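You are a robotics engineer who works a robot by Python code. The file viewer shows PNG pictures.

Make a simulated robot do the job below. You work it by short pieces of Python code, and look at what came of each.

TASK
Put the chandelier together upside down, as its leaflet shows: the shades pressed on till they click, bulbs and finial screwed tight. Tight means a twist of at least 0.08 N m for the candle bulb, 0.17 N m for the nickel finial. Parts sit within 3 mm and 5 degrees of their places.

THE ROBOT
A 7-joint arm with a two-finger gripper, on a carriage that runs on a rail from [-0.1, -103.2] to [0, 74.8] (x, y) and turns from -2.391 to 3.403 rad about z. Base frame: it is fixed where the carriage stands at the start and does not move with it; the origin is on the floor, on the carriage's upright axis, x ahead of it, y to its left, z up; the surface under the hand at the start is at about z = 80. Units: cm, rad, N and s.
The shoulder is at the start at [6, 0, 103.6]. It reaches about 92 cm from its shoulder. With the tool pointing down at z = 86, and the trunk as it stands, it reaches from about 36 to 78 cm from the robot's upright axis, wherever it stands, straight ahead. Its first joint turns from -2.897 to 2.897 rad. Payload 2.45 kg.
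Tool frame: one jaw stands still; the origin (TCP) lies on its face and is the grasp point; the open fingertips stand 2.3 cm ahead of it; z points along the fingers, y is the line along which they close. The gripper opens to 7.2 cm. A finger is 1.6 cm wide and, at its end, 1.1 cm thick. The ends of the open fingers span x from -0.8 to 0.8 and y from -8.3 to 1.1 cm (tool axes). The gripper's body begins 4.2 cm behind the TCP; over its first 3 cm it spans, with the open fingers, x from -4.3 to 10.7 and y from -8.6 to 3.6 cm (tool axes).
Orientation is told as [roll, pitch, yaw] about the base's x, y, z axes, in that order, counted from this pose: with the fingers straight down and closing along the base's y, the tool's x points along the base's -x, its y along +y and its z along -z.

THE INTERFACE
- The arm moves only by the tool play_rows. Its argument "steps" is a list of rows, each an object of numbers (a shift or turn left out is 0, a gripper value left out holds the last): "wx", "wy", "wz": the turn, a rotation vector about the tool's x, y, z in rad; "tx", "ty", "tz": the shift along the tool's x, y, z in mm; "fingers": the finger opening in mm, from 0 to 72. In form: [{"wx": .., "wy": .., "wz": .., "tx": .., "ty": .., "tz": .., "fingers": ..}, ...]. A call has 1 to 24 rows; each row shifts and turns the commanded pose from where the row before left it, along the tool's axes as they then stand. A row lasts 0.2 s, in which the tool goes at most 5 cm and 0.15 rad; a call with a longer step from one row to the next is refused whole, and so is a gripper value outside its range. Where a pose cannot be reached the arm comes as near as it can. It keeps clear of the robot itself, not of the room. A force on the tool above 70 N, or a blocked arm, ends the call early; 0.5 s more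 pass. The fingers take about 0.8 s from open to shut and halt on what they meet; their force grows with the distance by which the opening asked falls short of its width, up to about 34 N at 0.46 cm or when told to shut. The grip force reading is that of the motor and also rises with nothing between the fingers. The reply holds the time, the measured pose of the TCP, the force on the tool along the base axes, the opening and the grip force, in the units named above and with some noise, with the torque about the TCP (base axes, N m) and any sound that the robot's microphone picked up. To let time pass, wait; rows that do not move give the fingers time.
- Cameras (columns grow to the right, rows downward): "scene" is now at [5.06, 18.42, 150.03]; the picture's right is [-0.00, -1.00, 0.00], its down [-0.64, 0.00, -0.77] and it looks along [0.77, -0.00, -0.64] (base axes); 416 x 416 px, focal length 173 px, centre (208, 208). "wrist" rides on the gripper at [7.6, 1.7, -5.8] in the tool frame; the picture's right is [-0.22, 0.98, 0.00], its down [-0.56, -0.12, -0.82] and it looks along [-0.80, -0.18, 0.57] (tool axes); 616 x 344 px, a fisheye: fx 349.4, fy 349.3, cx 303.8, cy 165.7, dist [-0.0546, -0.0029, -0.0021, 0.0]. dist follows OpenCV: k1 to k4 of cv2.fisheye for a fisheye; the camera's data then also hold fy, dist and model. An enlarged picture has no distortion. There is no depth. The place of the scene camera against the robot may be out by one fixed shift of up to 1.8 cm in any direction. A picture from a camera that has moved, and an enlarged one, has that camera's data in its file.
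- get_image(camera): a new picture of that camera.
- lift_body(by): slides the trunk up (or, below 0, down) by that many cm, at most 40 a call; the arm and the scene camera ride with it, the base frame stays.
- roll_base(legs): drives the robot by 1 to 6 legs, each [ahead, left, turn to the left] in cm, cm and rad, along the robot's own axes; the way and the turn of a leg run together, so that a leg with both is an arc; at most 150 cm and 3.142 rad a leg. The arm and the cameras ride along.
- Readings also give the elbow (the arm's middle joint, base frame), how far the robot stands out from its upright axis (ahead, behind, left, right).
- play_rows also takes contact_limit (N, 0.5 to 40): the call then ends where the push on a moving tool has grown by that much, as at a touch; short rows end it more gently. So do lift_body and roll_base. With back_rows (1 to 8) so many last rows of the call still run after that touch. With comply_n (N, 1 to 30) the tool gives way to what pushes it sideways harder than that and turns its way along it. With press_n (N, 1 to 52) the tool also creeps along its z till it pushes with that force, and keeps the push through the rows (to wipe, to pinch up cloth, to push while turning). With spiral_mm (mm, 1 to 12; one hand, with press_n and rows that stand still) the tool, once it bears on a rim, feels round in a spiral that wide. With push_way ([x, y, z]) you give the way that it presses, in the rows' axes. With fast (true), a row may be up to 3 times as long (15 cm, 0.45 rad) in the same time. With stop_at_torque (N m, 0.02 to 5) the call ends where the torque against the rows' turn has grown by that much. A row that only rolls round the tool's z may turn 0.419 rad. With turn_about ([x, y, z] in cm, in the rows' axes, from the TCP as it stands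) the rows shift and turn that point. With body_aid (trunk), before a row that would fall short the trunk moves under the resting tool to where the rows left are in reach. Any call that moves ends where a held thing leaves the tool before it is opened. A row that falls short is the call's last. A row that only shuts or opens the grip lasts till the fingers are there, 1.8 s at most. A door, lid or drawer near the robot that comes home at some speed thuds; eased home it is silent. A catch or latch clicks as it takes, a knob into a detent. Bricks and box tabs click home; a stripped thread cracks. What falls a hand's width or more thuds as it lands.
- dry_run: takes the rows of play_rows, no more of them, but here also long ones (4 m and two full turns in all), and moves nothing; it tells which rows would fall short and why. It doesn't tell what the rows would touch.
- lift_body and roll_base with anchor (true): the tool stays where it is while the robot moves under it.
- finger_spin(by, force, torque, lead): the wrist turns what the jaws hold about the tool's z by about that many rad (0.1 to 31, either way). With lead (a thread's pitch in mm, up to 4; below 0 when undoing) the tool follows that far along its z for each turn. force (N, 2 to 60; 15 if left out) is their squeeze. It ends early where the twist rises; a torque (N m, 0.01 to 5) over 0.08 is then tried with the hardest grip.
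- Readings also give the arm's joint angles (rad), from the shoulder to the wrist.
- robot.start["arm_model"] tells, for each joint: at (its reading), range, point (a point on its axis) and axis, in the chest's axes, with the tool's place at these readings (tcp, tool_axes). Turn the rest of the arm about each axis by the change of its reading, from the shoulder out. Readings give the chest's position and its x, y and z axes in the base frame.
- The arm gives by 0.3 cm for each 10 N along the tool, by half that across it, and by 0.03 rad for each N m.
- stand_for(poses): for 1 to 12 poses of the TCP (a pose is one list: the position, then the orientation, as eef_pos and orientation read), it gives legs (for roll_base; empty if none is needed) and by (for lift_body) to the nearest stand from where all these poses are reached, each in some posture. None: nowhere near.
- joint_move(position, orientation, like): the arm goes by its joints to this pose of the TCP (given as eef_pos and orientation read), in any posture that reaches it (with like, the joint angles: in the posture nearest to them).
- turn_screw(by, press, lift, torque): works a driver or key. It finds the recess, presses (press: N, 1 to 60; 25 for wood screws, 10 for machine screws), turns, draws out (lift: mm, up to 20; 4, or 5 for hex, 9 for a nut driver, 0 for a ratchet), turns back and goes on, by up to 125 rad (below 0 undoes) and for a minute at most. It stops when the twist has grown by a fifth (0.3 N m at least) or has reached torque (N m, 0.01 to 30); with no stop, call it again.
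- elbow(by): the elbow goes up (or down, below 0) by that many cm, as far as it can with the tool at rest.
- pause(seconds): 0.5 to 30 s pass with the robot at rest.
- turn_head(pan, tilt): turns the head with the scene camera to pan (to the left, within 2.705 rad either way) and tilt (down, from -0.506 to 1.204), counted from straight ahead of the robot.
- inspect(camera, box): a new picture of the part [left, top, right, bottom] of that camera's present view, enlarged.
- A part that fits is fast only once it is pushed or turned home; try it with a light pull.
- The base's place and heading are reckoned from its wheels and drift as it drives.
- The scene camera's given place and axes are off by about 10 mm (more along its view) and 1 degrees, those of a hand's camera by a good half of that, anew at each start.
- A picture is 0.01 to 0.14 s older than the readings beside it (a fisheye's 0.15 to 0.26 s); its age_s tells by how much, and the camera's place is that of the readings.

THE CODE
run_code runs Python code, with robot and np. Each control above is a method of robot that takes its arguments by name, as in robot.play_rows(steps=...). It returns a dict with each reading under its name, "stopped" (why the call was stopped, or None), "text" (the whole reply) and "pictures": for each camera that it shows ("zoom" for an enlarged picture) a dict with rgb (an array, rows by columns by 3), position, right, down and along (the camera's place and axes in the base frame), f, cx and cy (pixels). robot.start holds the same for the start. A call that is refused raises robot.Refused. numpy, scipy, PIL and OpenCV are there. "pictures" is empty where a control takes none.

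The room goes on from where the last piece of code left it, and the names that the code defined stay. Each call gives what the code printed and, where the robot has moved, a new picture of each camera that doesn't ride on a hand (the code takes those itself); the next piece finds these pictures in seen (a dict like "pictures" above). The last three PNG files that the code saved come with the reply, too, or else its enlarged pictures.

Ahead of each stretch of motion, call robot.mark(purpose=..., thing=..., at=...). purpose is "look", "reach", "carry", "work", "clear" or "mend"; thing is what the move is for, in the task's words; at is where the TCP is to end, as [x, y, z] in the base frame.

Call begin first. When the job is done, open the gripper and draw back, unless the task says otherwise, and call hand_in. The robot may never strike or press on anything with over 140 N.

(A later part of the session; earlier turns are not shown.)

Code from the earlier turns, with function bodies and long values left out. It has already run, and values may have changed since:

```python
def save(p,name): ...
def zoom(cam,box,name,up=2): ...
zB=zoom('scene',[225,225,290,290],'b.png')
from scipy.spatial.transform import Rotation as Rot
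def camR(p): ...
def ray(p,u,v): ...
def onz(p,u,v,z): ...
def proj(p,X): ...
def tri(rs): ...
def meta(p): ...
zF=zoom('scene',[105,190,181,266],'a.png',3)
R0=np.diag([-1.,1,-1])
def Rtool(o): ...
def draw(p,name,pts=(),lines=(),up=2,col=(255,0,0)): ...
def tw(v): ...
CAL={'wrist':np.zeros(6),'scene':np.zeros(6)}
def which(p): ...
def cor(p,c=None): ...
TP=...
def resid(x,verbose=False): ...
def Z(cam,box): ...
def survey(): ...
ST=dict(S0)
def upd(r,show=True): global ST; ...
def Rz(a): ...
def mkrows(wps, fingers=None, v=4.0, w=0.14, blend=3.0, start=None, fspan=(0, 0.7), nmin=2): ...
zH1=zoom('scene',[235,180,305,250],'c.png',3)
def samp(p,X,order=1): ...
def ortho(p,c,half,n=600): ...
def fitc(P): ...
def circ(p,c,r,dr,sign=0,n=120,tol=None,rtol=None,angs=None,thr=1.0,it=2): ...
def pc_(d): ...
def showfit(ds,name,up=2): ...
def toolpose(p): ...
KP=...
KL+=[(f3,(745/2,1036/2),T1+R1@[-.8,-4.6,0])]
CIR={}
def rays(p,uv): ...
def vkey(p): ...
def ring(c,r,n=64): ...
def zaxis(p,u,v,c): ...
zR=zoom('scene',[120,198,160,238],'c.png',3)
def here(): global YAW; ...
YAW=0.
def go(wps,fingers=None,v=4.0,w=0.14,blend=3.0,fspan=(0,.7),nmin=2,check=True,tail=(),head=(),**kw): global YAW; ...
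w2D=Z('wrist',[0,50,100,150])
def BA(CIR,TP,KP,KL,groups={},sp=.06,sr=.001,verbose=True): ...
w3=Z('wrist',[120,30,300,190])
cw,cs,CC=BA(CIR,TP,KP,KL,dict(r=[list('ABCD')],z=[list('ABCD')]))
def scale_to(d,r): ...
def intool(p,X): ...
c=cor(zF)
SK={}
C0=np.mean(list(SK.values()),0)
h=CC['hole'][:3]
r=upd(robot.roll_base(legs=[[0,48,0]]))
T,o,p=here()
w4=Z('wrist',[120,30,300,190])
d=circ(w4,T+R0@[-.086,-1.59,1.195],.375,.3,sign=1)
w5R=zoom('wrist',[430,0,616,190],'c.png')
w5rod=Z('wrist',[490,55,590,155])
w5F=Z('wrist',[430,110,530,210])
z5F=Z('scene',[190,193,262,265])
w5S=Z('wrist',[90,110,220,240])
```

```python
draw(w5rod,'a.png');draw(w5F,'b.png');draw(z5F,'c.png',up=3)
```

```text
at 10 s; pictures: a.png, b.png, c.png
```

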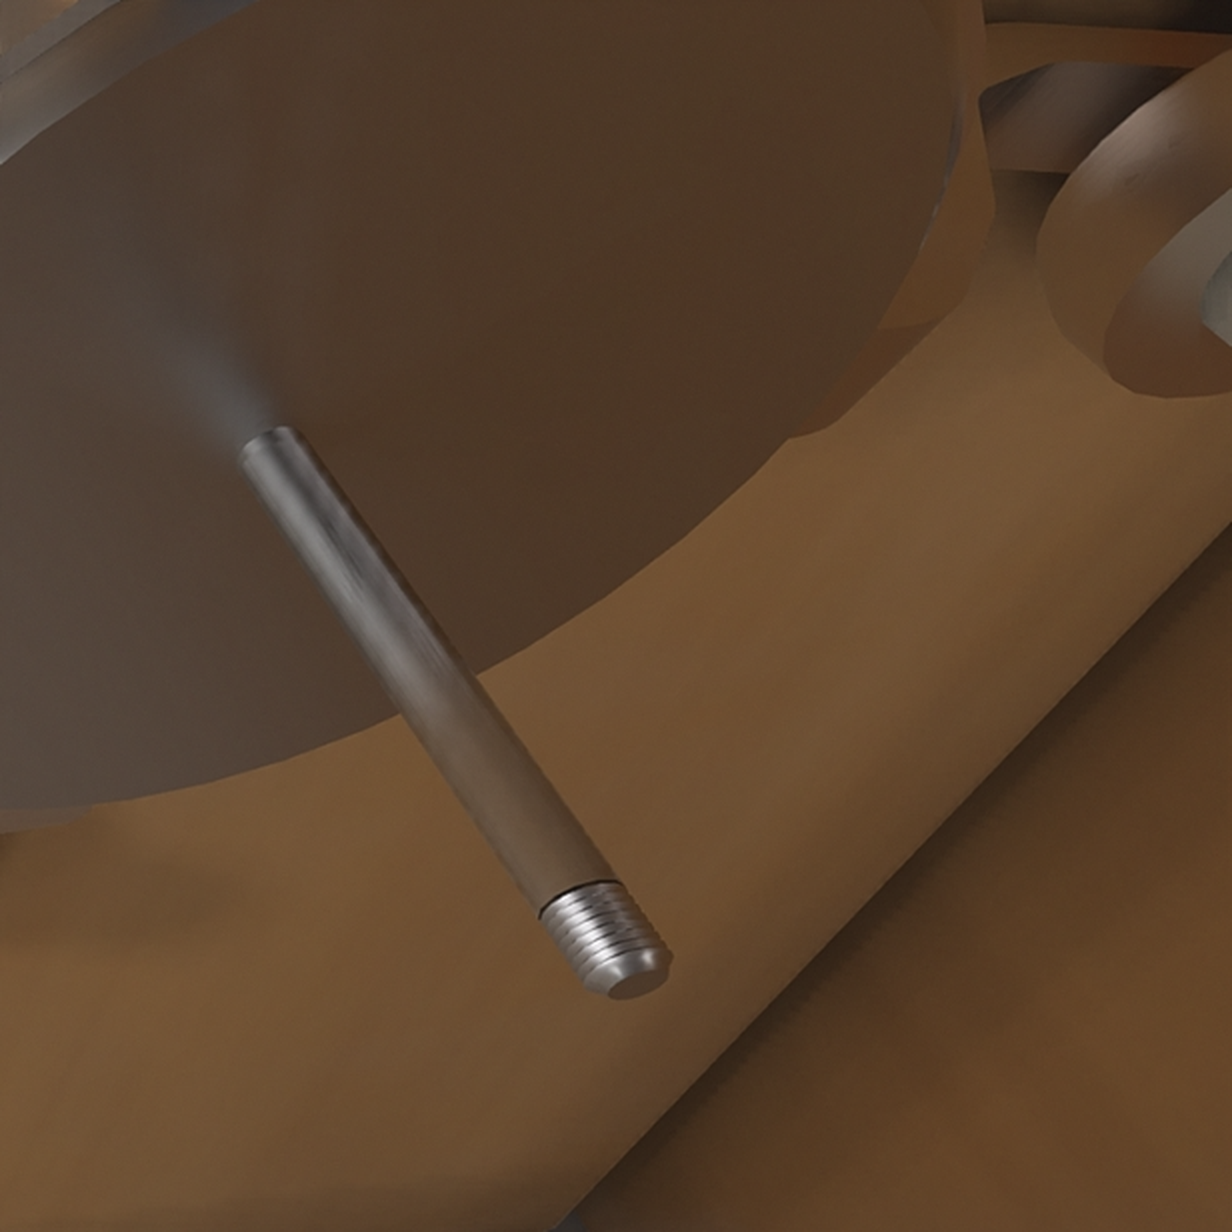

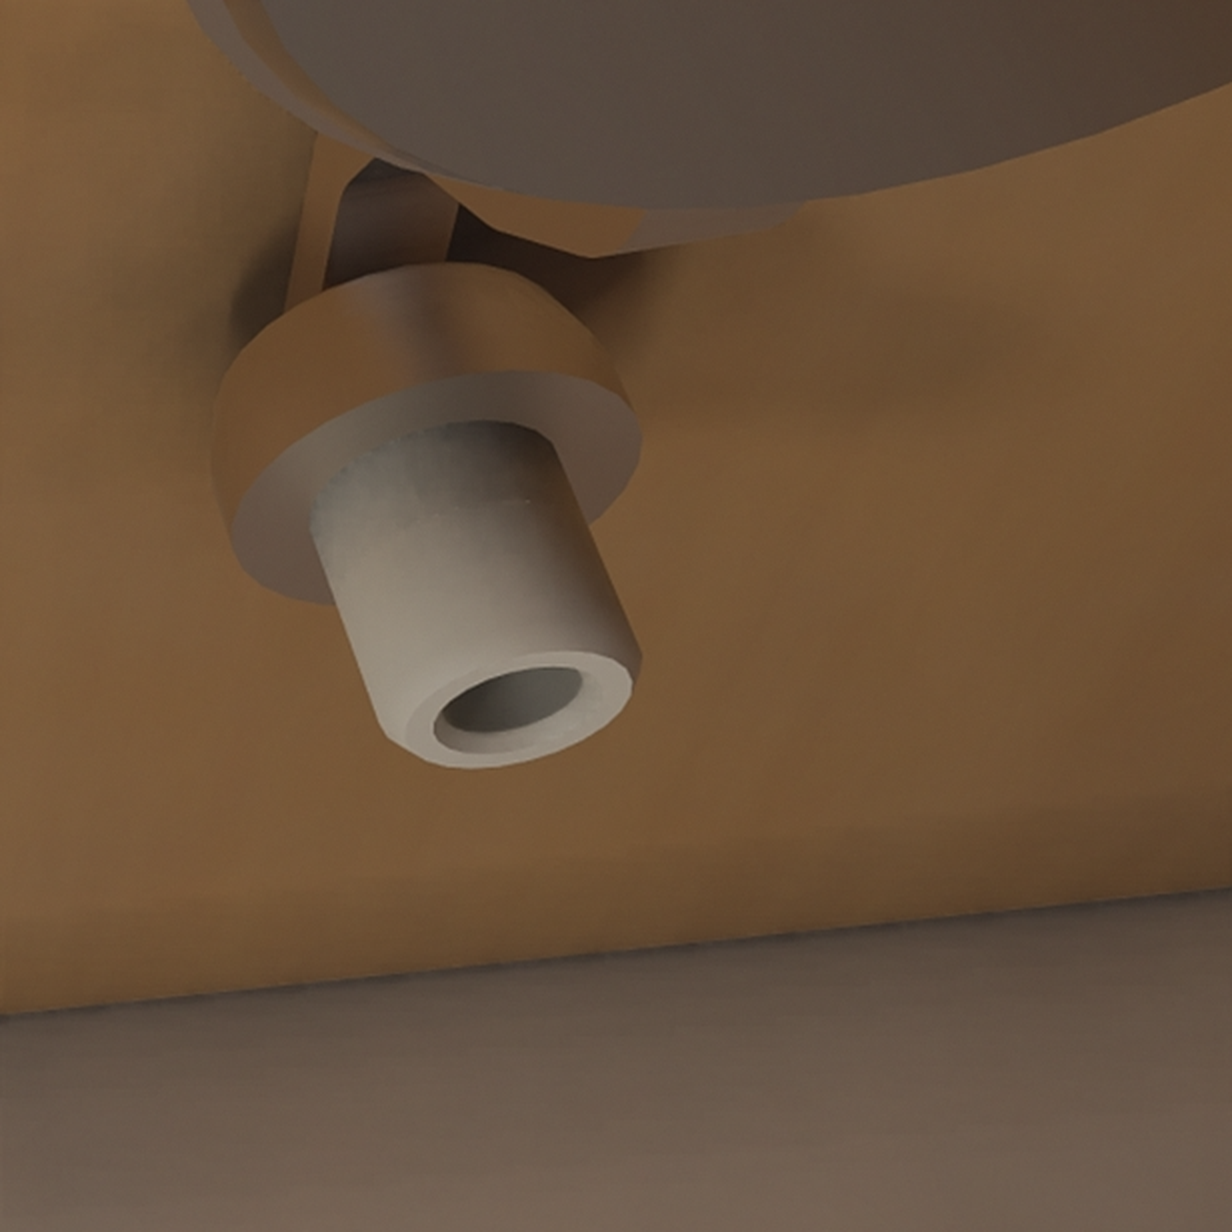

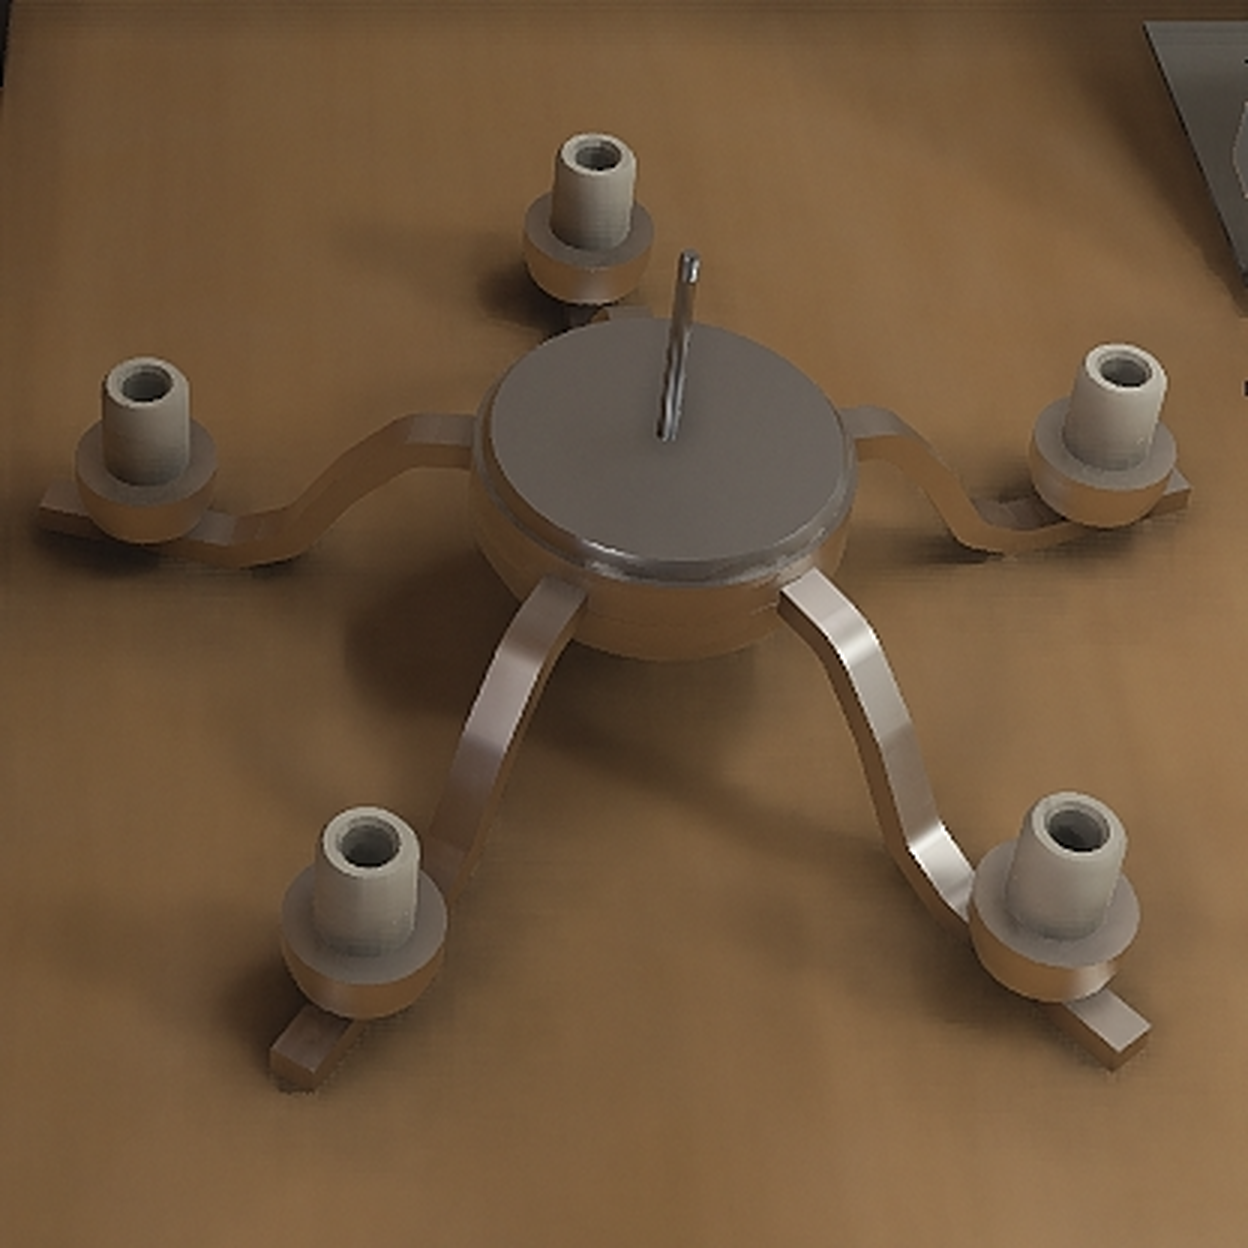

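```python
print('rod top',tri([ray(cor(w5rod),636/2,985/2),ray(cor(z5F),689/3,255/3)]),onz(cor(w5rod),636/2,985/2,95.93),onz(cor(z5F),689/3,255/3,95.93))
print('rod base',tri([ray(cor(w5rod),272/2,449/2),ray(cor(z5F),667/3,435/3)]),onz(cor(w5rod),272/2,449/2,88.9),onz(cor(z5F),667/3,435/3,88.9))
print('sF',tri([ray(cor(w5F),517/2,710/2),ray(cor(z5F),597.5/3,154/3)]),onz(cor(w5F),517/2,710/2,86.6))
print('sL',tri([ray(cor(w5R),967/2,637/2),ray(cor(z5F),145.5/3,381/3)]),onz(cor(w5R),967/2,637/2,86.6))
c=cor(z5F);SK5={}
for n,uv in dict(F=(597.5,154),R=(1125,368),NR=(1079,826),NL=(367.5,841),L=(145.5,381)).items(): SK5[n]=onz(c,uv[0]/3,uv[1]/3,86.6)
C5=np.mean(list(SK5.values()),0);print('centre',C5)
for n in SK5: print(n,SK5[n],np.linalg.norm(SK5[n]-C5),np.degrees(np.arctan2(*(SK5[n]-C5)[1::-1])))
f=onz(cor(w5F),517/2,710/2,86.6)
draw(cor(w5F),'a.png',lines=[ring(f,.95),ring(f,1.3),ring(f-[0,0,.2],1.5),ring(f-[0,0,3.6],1.5),ring(f-[0,0,3.6],2.5),ring(f-[0,0,.2],.75)])
print(pc_(circ(w5S,CC['A'][:3],5.18,.8,sign=-1)),CC['A'])
zE=zoom('scene',[160,180,280,300],'b.png',3)
```

```text
rod top (array([71.822, 53.085, 95.988]), [0.07508436215967237, 0.07508436215968119]) [72.047 53.209 95.93 ] [71.775 53.097 95.93 ]
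rod base (array([71.763, 53.049, 88.926]), [0.03709824491572211, 0.03709824491571913]) [71.836 53.09  88.9  ] [71.737 53.045 88.9  ]
sF (array([88.35 , 53.603, 86.603]), [0.031443101992221015, 0.0314431019921927]) [88.414 53.613 86.6  ]
sL (array([76.275, 68.882, 86.713]), [0.0037879142300502604, 0.003787914230081468]) [76.386 69.038 86.6  ]
centre [71.836 53.02  86.6  ]
F [88.305 53.615 86.6  ] 16.479318329470495 2.0707506212162468
R [77.501 37.522 86.6  ] 16.50077004062779 -69.92102317109834
NR [58.835 42.814 86.6  ] 16.52830585525506 -141.8690429256089
NL [58.137 62.26  86.6  ] 16.52430116263416 146.00209295024166
L [76.404 68.888 86.6  ] 16.512425845646405 73.94283996428575
([77.55, 21.454, 90.707], np.float64(5.212), 101, 0.008) [77.488 21.581 90.707  5.183]
at 10 s; pictures: a.png, b.png
```

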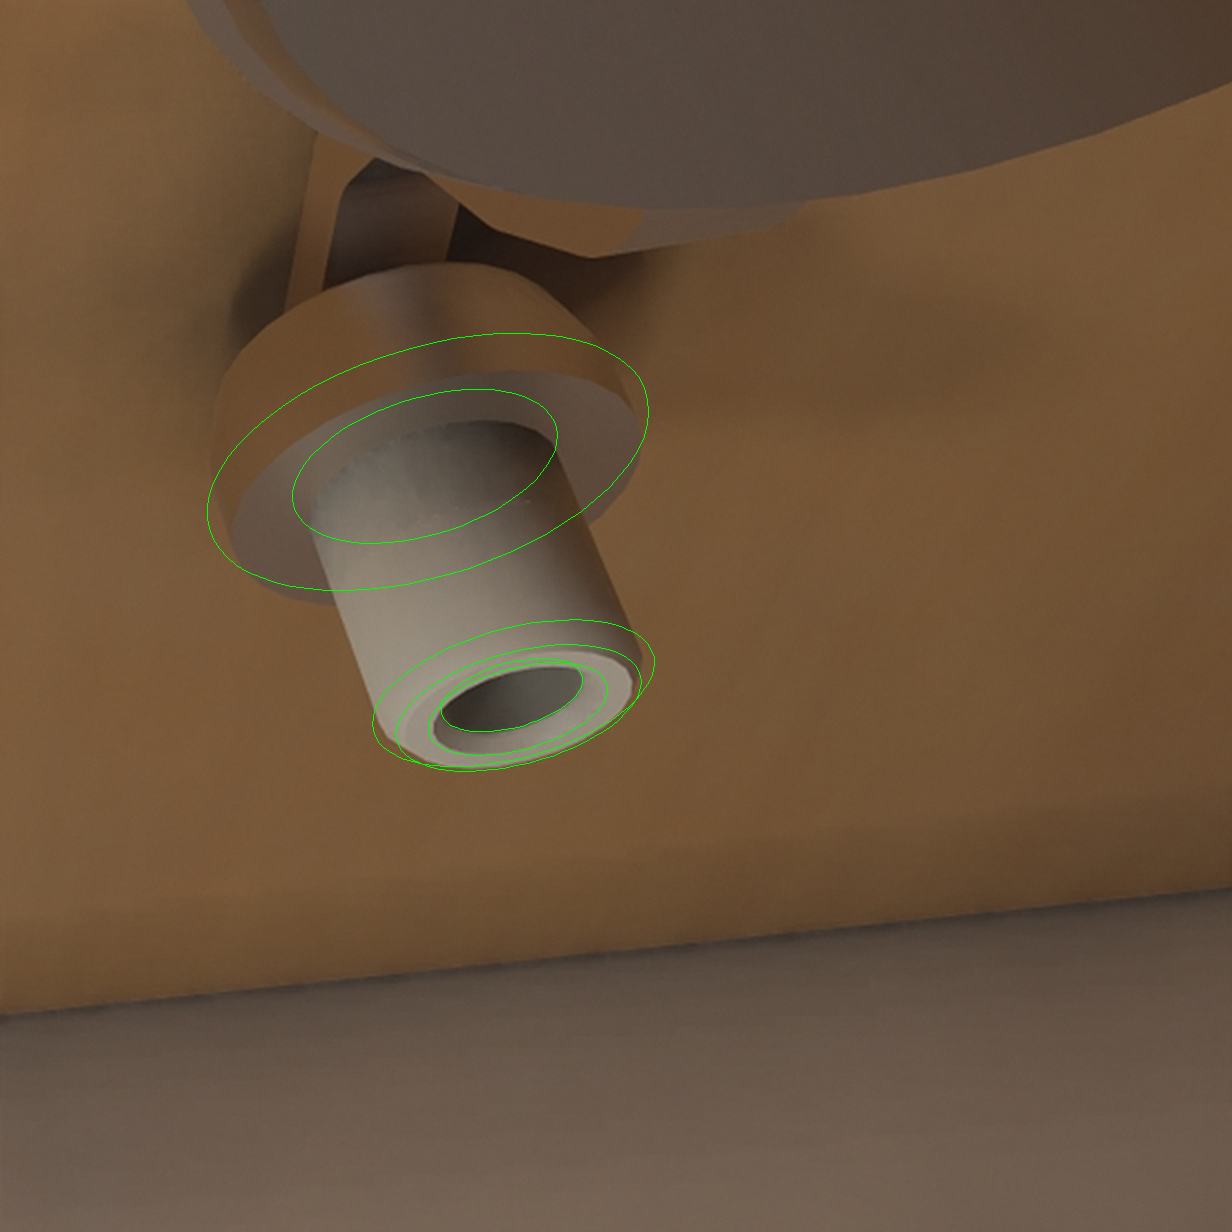

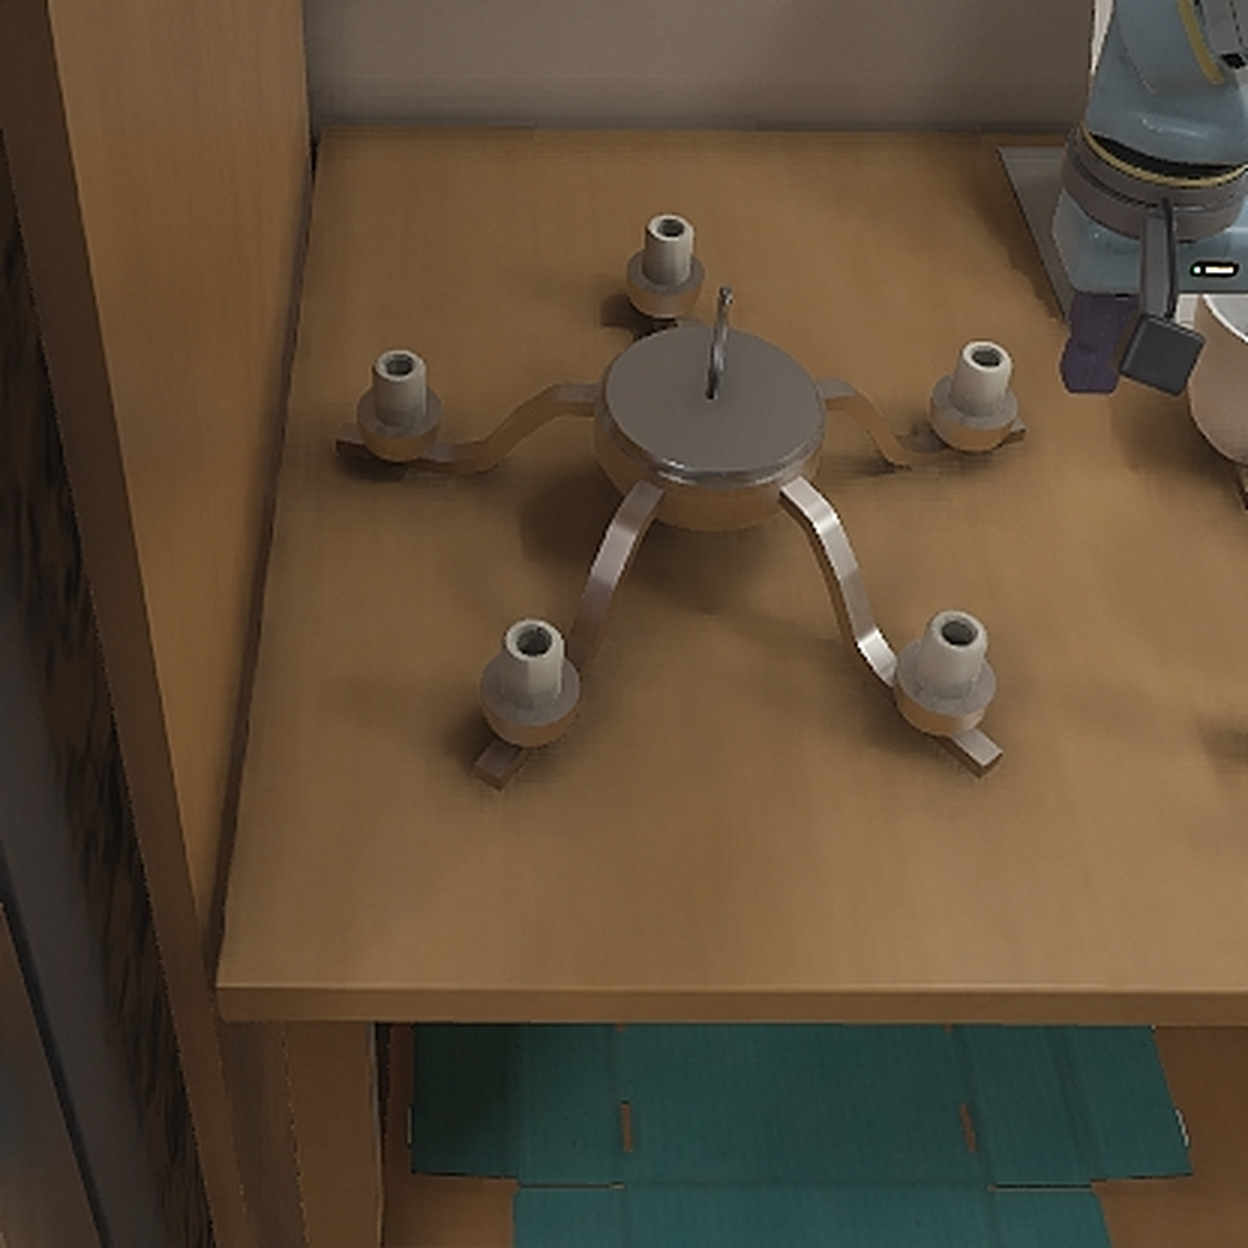

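```python
class Stop(Exception): pass
def sounds(r):
    for l in r['text'].split('\n'):
        if any(k in l.lower() for k in ('sound','click','thud','crack','heard')): print('   >>',l)
def play(rows,ok=False,check=False,**kw):
    global YAW
    for i in range(0,len(rows),24):
        ch=rows[i:i+24]
        if check:
            t=robot.dry_run(steps=ch)['text']
            if 'every row is in reach' not in t: print('DRY:',t);raise Stop('reach')
        r=upd(robot.play_rows(steps=ch,**kw));sounds(r)
        if r['stopped']:
            if not ok or 'left the tool' in r['stopped']: raise Stop(r['stopped'])
            break
    return r
def here():
    p=robot.get_image(camera='wrist')['pictures']['wrist'];T,R=toolpose(p);o=Rot.from_matrix(R@R0.T).as_euler('xyz')
    q=ST['joint angles'];g=-q[6]-q[0]
    o[2]+=2*np.pi*np.round((g-o[2])/(2*np.pi))
    return T,o,p
def go(wps,fingers=None,v=4.0,w=0.14,blend=3.0,fspan=(0,.7),nmin=2,check=True,still=3,tail=(),head=(),ok=False,**kw):
    T,o,_=here()
    rows=list(head)+mkrows(wps,fingers,v,w,blend,start=(T,o),fspan=fspan,nmin=nmin)+list(tail)+[{}]*still
    r=play(rows,ok=ok,check=check,**kw)
    T,o,_=here();print('   at',T,o,'q',r.get('joint angles'),'rows',len(rows),'t',r.get('time_s'))
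    return r
def tcp_for(c,yaw,off):
    # TCP place so that the tool point off lies at c
    return np.array(c,float)-Rtool([0,0,yaw])@np.array(off,float)
rod=np.array([71.82,53.06]);yw=-1.28
G=tcp_for([*rod,92.7],yw,[0,-.75,0])
robot.mark(purpose='reach',thing='chandelier frame',at=G.tolist())
r=go([(G+[0,0,7.8],yw),(G,yw)],fingers=16,v=2.5,blend=1.5)
T,o,p=here();draw(p,'a.png');w6=zoom('wrist',[150,10,350,210],'b.png')
```

```text
stop: None | pos [72.5, 53.53, 92.64] ori [0.0, 0.002, -1.277] F [-0.2, 0.3, 0.0] T [0.02, -0.02, -0.01] w 1.62 gf 0.0
   at [72.523 53.424 92.759] [-0.     0.001 -1.279] q [-0.182, 1.005, -0.152, 1.045, -0.218, 1.297, 0.937] rows 18 t 13.4
at 13 s; pictures: scene, a.png, b.png
```

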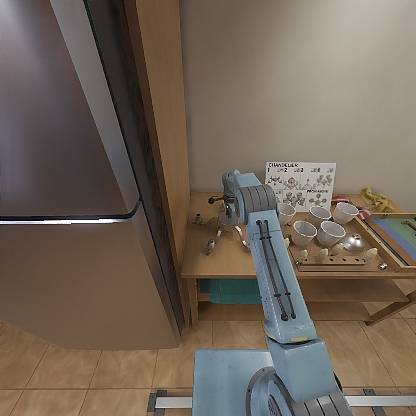

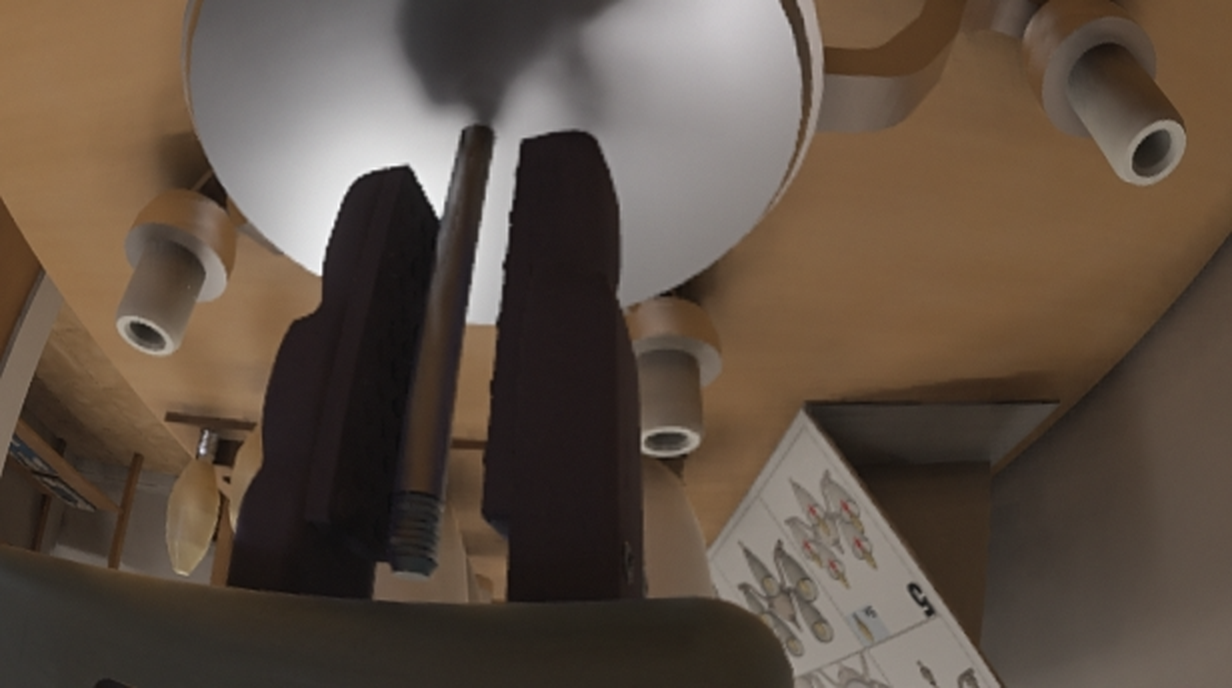

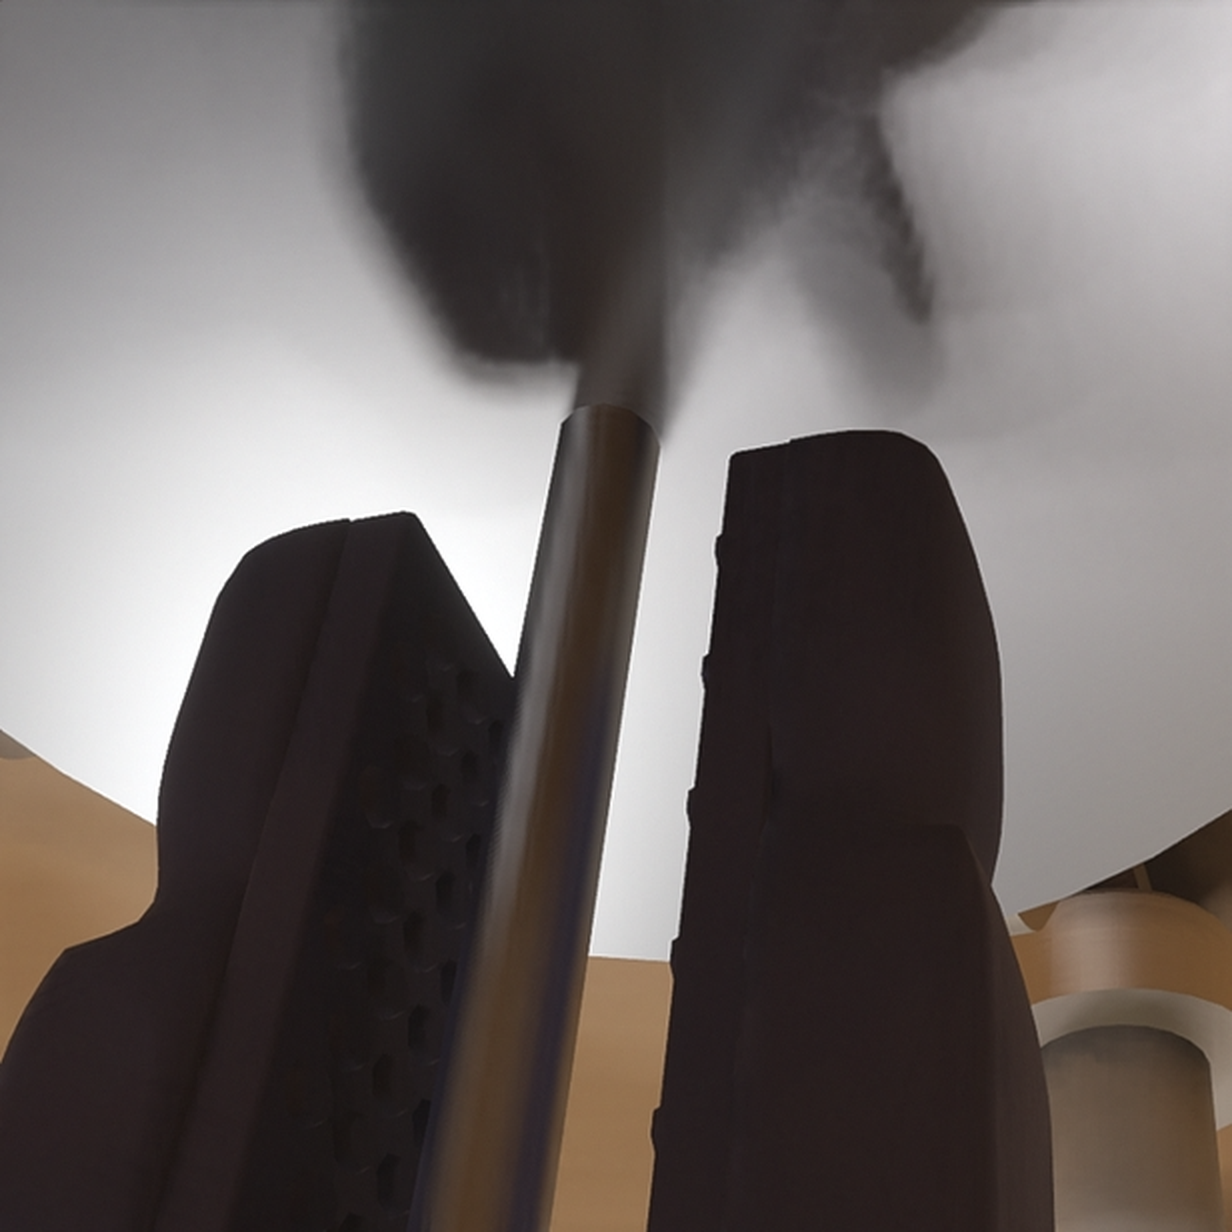

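```python
def Zat(cam,X,half,pic=None):
    if pic is None: pic=robot.get_image(camera=cam)['pictures'][cam]
    u,v=proj(cor(pic),X)[0];H,W=pic['rgb'].shape[:2]
    return Z(cam,[np.clip(u-half,0,W-12),np.clip(v-half,0,H-12),np.clip(u+half,12,W),np.clip(v+half,12,H)])
rb=onz(cor(w6),611/2,440/2,88.9);print(rb,intool(w6,rb))
w6s={n:Zat('wrist',SK5[n],45) for n in ('F','R','NR')};D6={}
for n in w6s: D6[n]=circ(w6s[n],SK5[n],1.22,.35,sign=-1,rtol=.08);print(n,pc_(D6[n]),SK5[n])
w6t=zoom('wrist',[160,220,260,320],'a.png')
z6=zoom('scene',[280,180,400,290],'b.png',3)
showfit([D6['F']],'c.png')
```

```text
[71.478 52.907 88.9  ] [-0.2   -1.148  3.859]
F ([88.199, 53.463, 86.6], np.float64(1.214), 100, 0.005) [88.305 53.615 86.6  ]
R ([77.181, 37.192, 86.6], np.float64(1.212), 93, 0.004) [77.501 37.522 86.6  ]
NR ([58.3, 42.626, 86.6], np.float64(1.21), 117, 0.004) [58.835 42.814 86.6  ]
at 13 s; pictures: a.png, b.png, c.png
```

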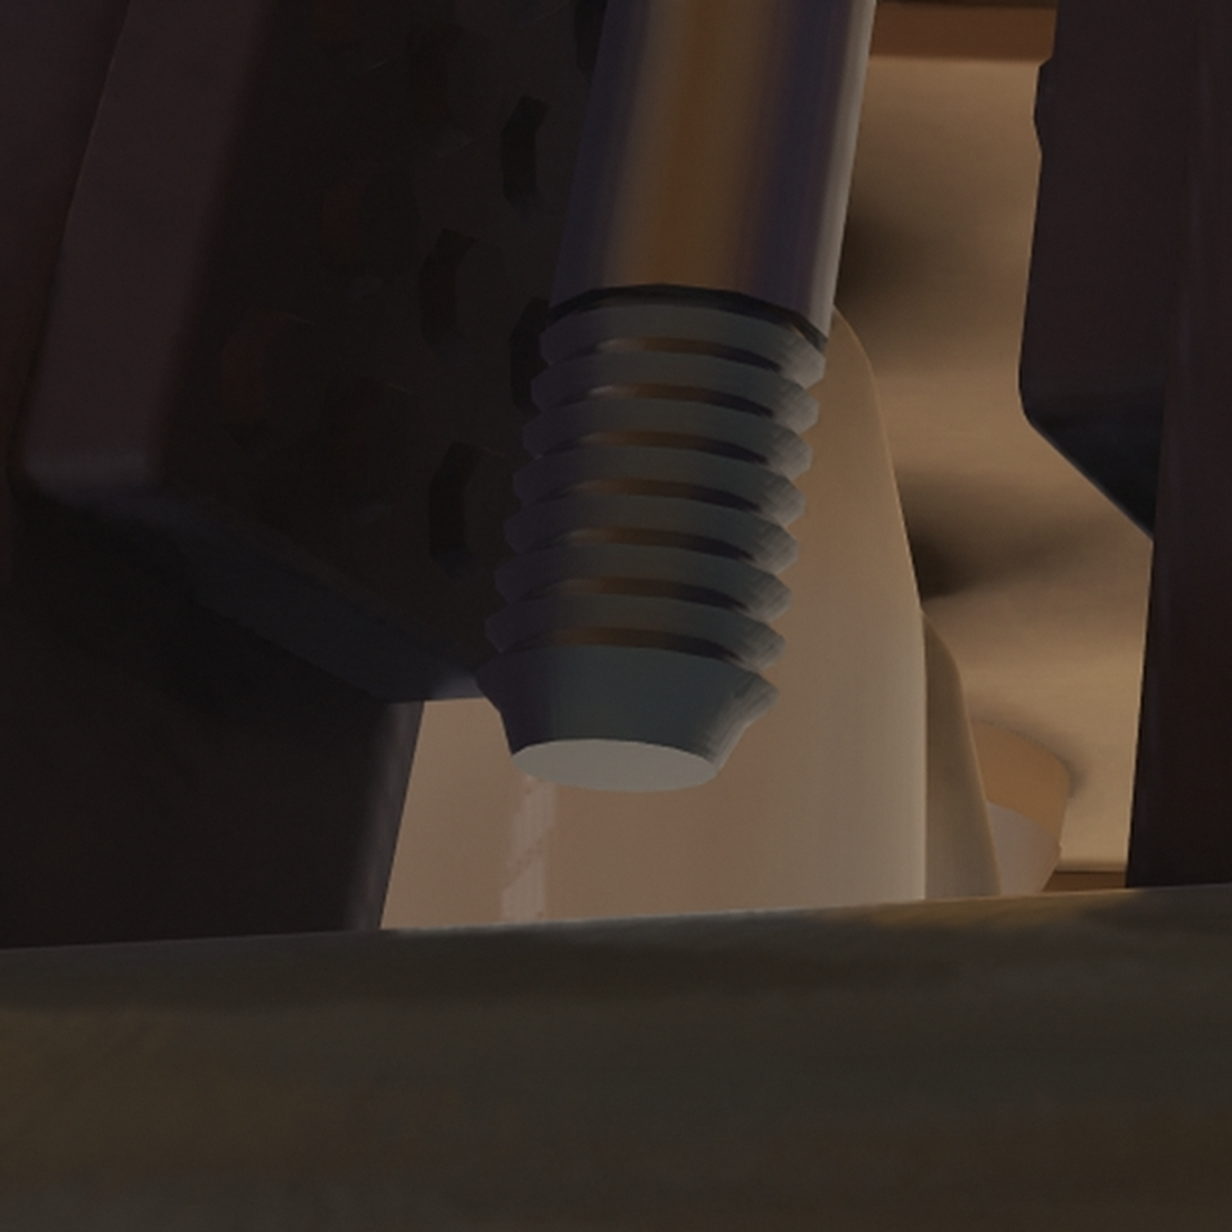

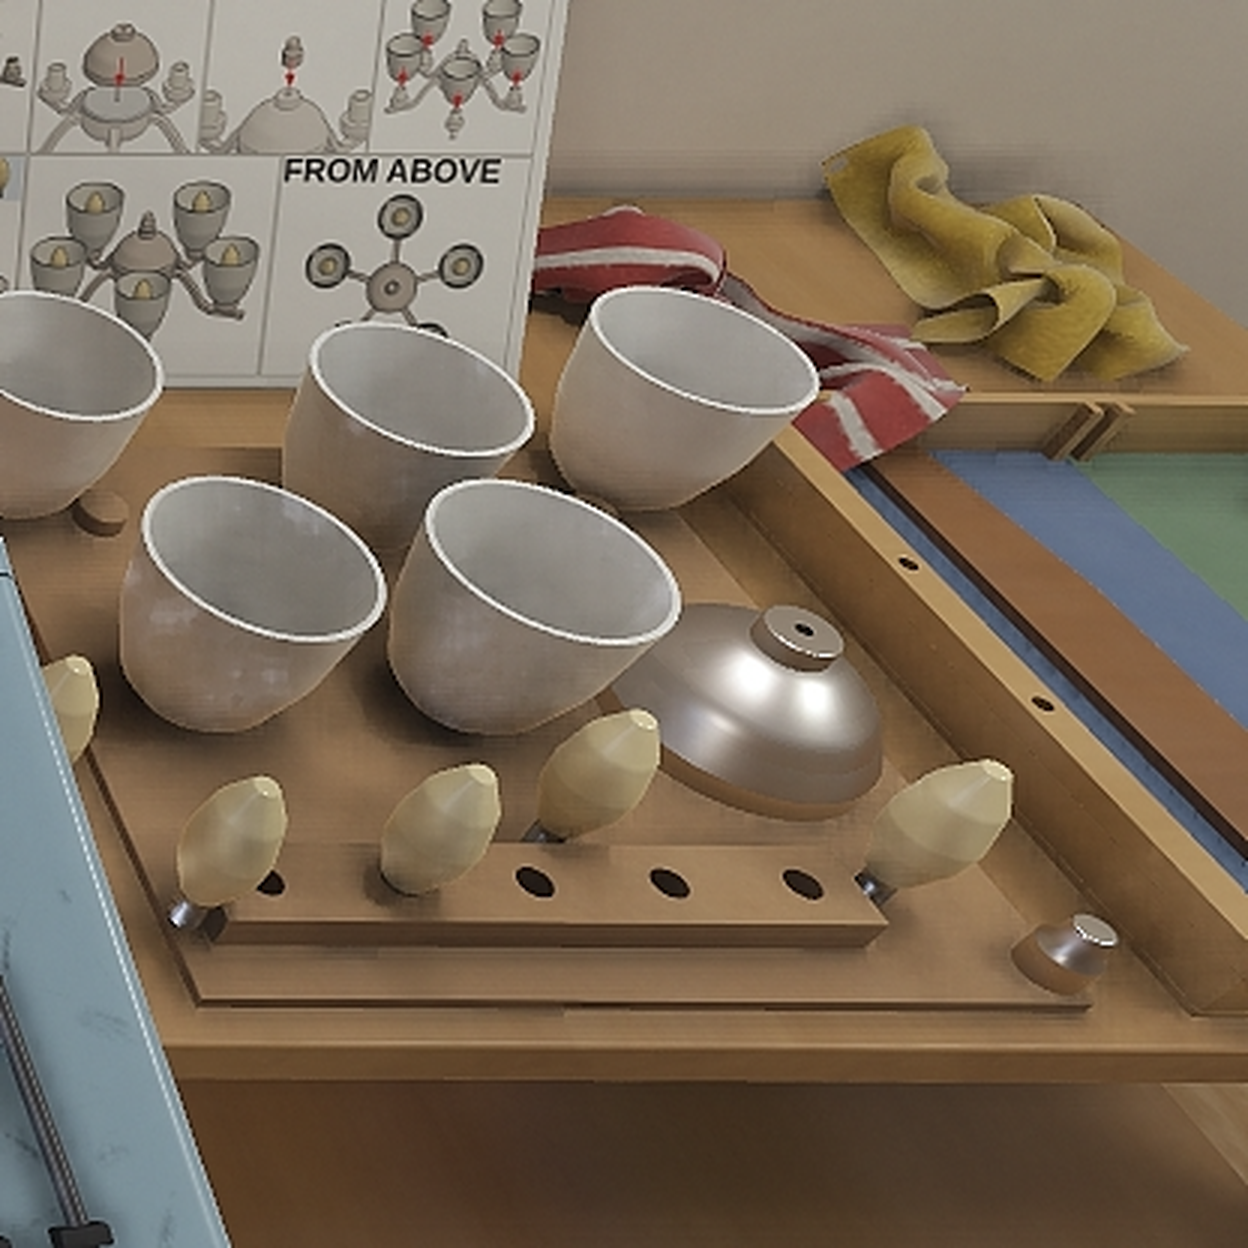

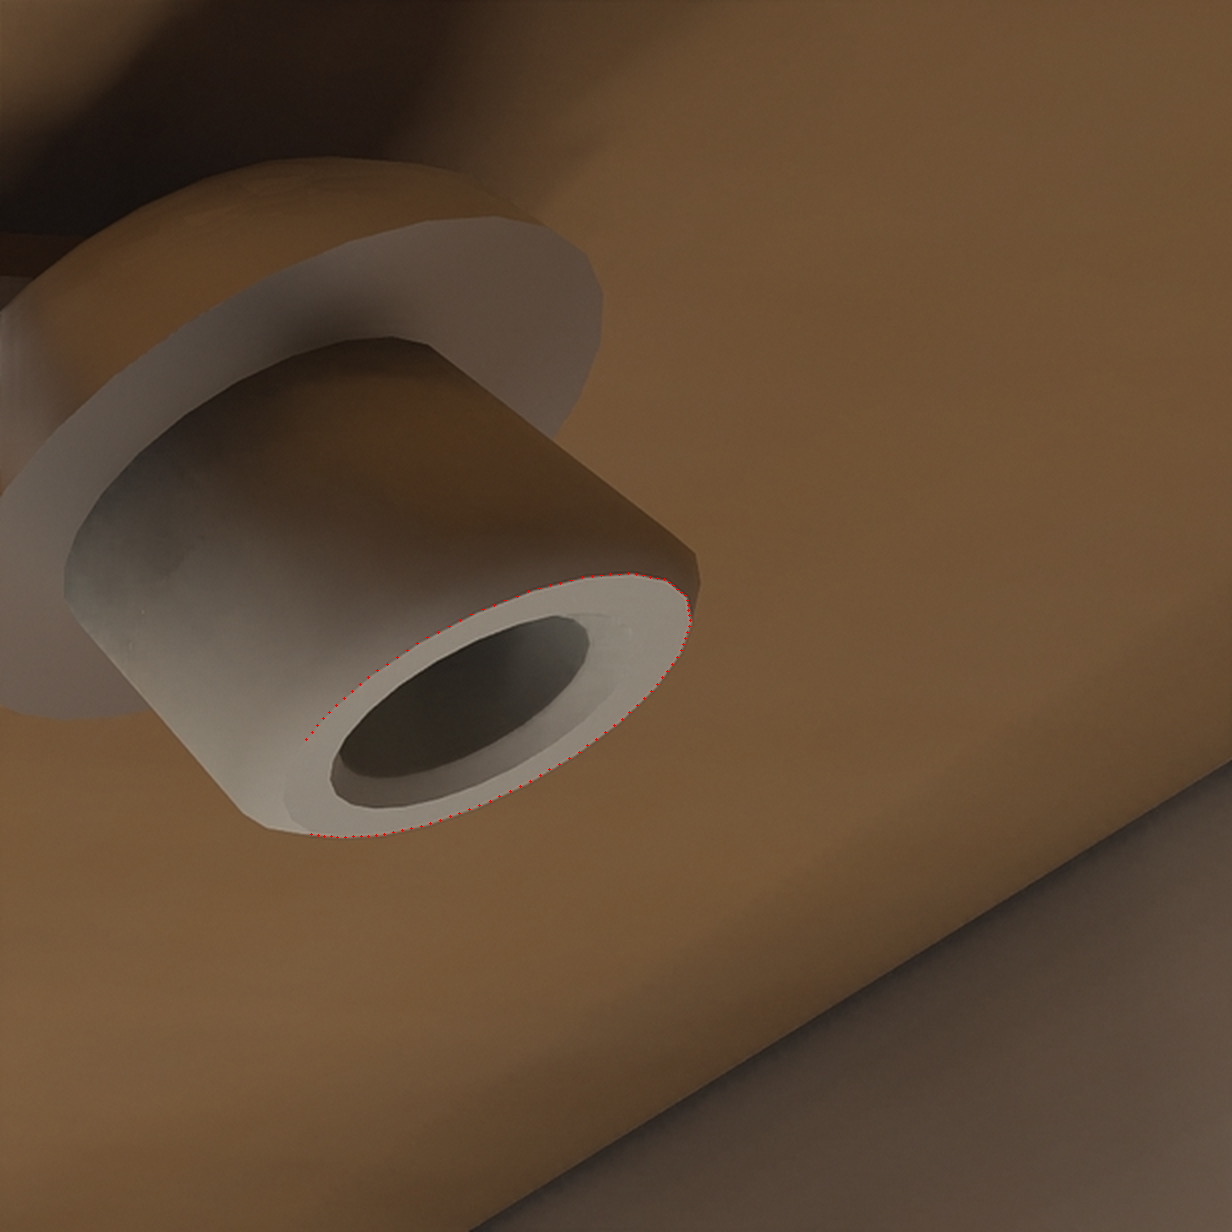

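```python
print('dome now',onz(cor(z6),804.5/3,629/3,87.6))
d=circ(w6t,zaxis(w6t,614/2,765/2,rb),.2,.08,sign=0,tol=.01);print(pc_(d),intool(w6t,d['c']))
z6F=Z('scene',[190,193,262,265])
for n in ('L','NL'): print(n,pc_(circ(z6F,SK5[n],1.22,.3,sign=-1,rtol=.15)),pc_(circ(z5F,SK5[n],1.22,.3,sign=-1,rtol=.15)))
r=play([dict(tx=-.5,ty=-4),dict(tx=-.5,ty=-4),dict(fingers=0),{}])
T,o,p=here();print(T,o);w7=zoom('wrist',[150,40,400,290],'b.png')
```

```text
dome now [61.689 -9.073 87.6  ]
([71.467, 52.898, 96.133], np.float64(0.203), 94, 0.004) [-0.194 -1.164 -3.374]
L ([76.307, 68.859, 86.6], np.float64(1.196), 95, 0.037) ([76.313, 68.902, 86.6], np.float64(1.195), 103, 0.03)
NL ([58.085, 62.207, 86.6], np.float64(1.213), 99, 0.026) ([58.1, 62.233, 86.6], np.float64(1.209), 103, 0.023)
stop: None | pos [71.81, 53.14, 92.7] ori [0.0, 0.002, -1.277] F [4.5, -0.6, 0.5] T [-0.02, 0.09, 0.0] w 0.62 gf 33.5
[71.813 53.231 92.654] [-0.002  0.001 -1.278]
at 15 s; pictures: scene, b.png
```

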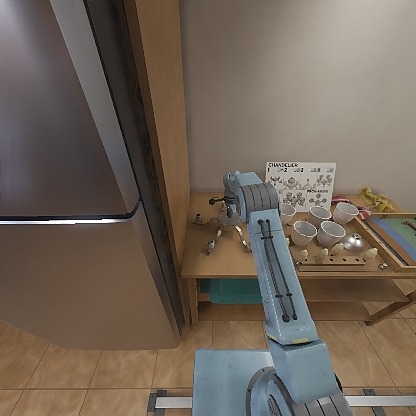

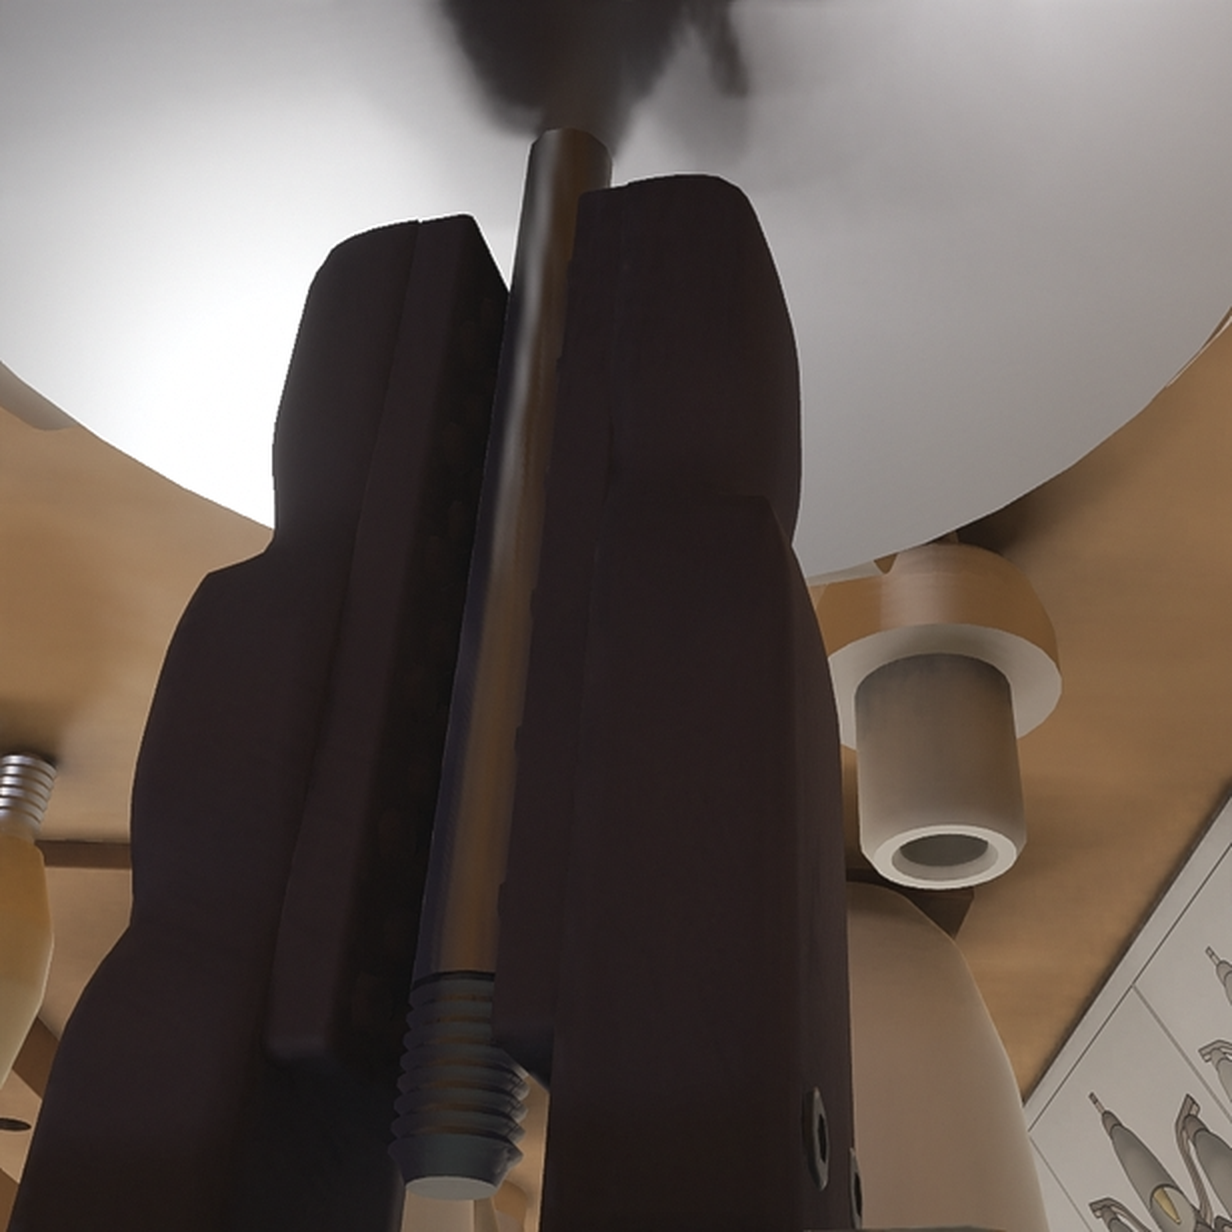

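```python
tgt=T+[-11.8,-3.35,0.05]
robot.mark(purpose='carry',thing='chandelier frame',at=tgt.tolist())
r=go([(tgt,None)],v=1.2,contact_limit=20,ok=True);print(r['text'])
z7=zoom('scene',[180,195,290,305],'a.png',3);draw(here()[2],'b.png')
```

```text
stop: stopped in row 10: the force on the tool changed by as much as was asked; the commanded pose now lies on the row's line, as far along as the tool got | pos [63.6, 50.95, 92.51] ori [0.0, 0.004, -1.279] F [-5.4, -0.5, -0.4] T [0.06, -0.07, 0.0] w 0.56 gf 33.9
   at [63.686 50.916 92.653] [ 0.     0.004 -1.28 ] q [-0.175, 0.785, -0.148, 1.529, -0.117, 0.979, 0.981] rows 16 t 19.3
time_s: 19.3
eef_pos: [63.6, 50.95, 92.51]
orientation: [0.0, 0.004, -1.279]
ft_force: [-5.4, -0.5, -0.4]
ft_torque: [0.06, -0.07, 0.0]
grip_width: 0.56
finger_force: 33.9
joint angles: [-0.175, 0.785, -0.148, 1.529, -0.117, 0.979, 0.981]
elbow: [37.17, 51.36, 129.72]
joints allow a turn about the tool's z of: [3.665, -4.538]
trunk travel left (down, up): [-51.9, 7.1]
robot x, y, heading: [0.1, 46.52, -0.01]
stands out: [69.0, 22.8, 49.2, 171.1]
chest position: [-0.1, 46.8, 103.48]
chest axes: [[0.9999, -0.0119, 0.0003], [0.0119, 0.9999, 0.0001], [-0.0003, -0.0001, 1.0]]
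head pan, tilt: [-0.003, 0.693]
stopped in row 10: the force on the tool changed by as much as was asked; the commanded pose now lies on the row's line, as far along as the tool got
at 19 s; pictures: scene, a.png, b.png
```

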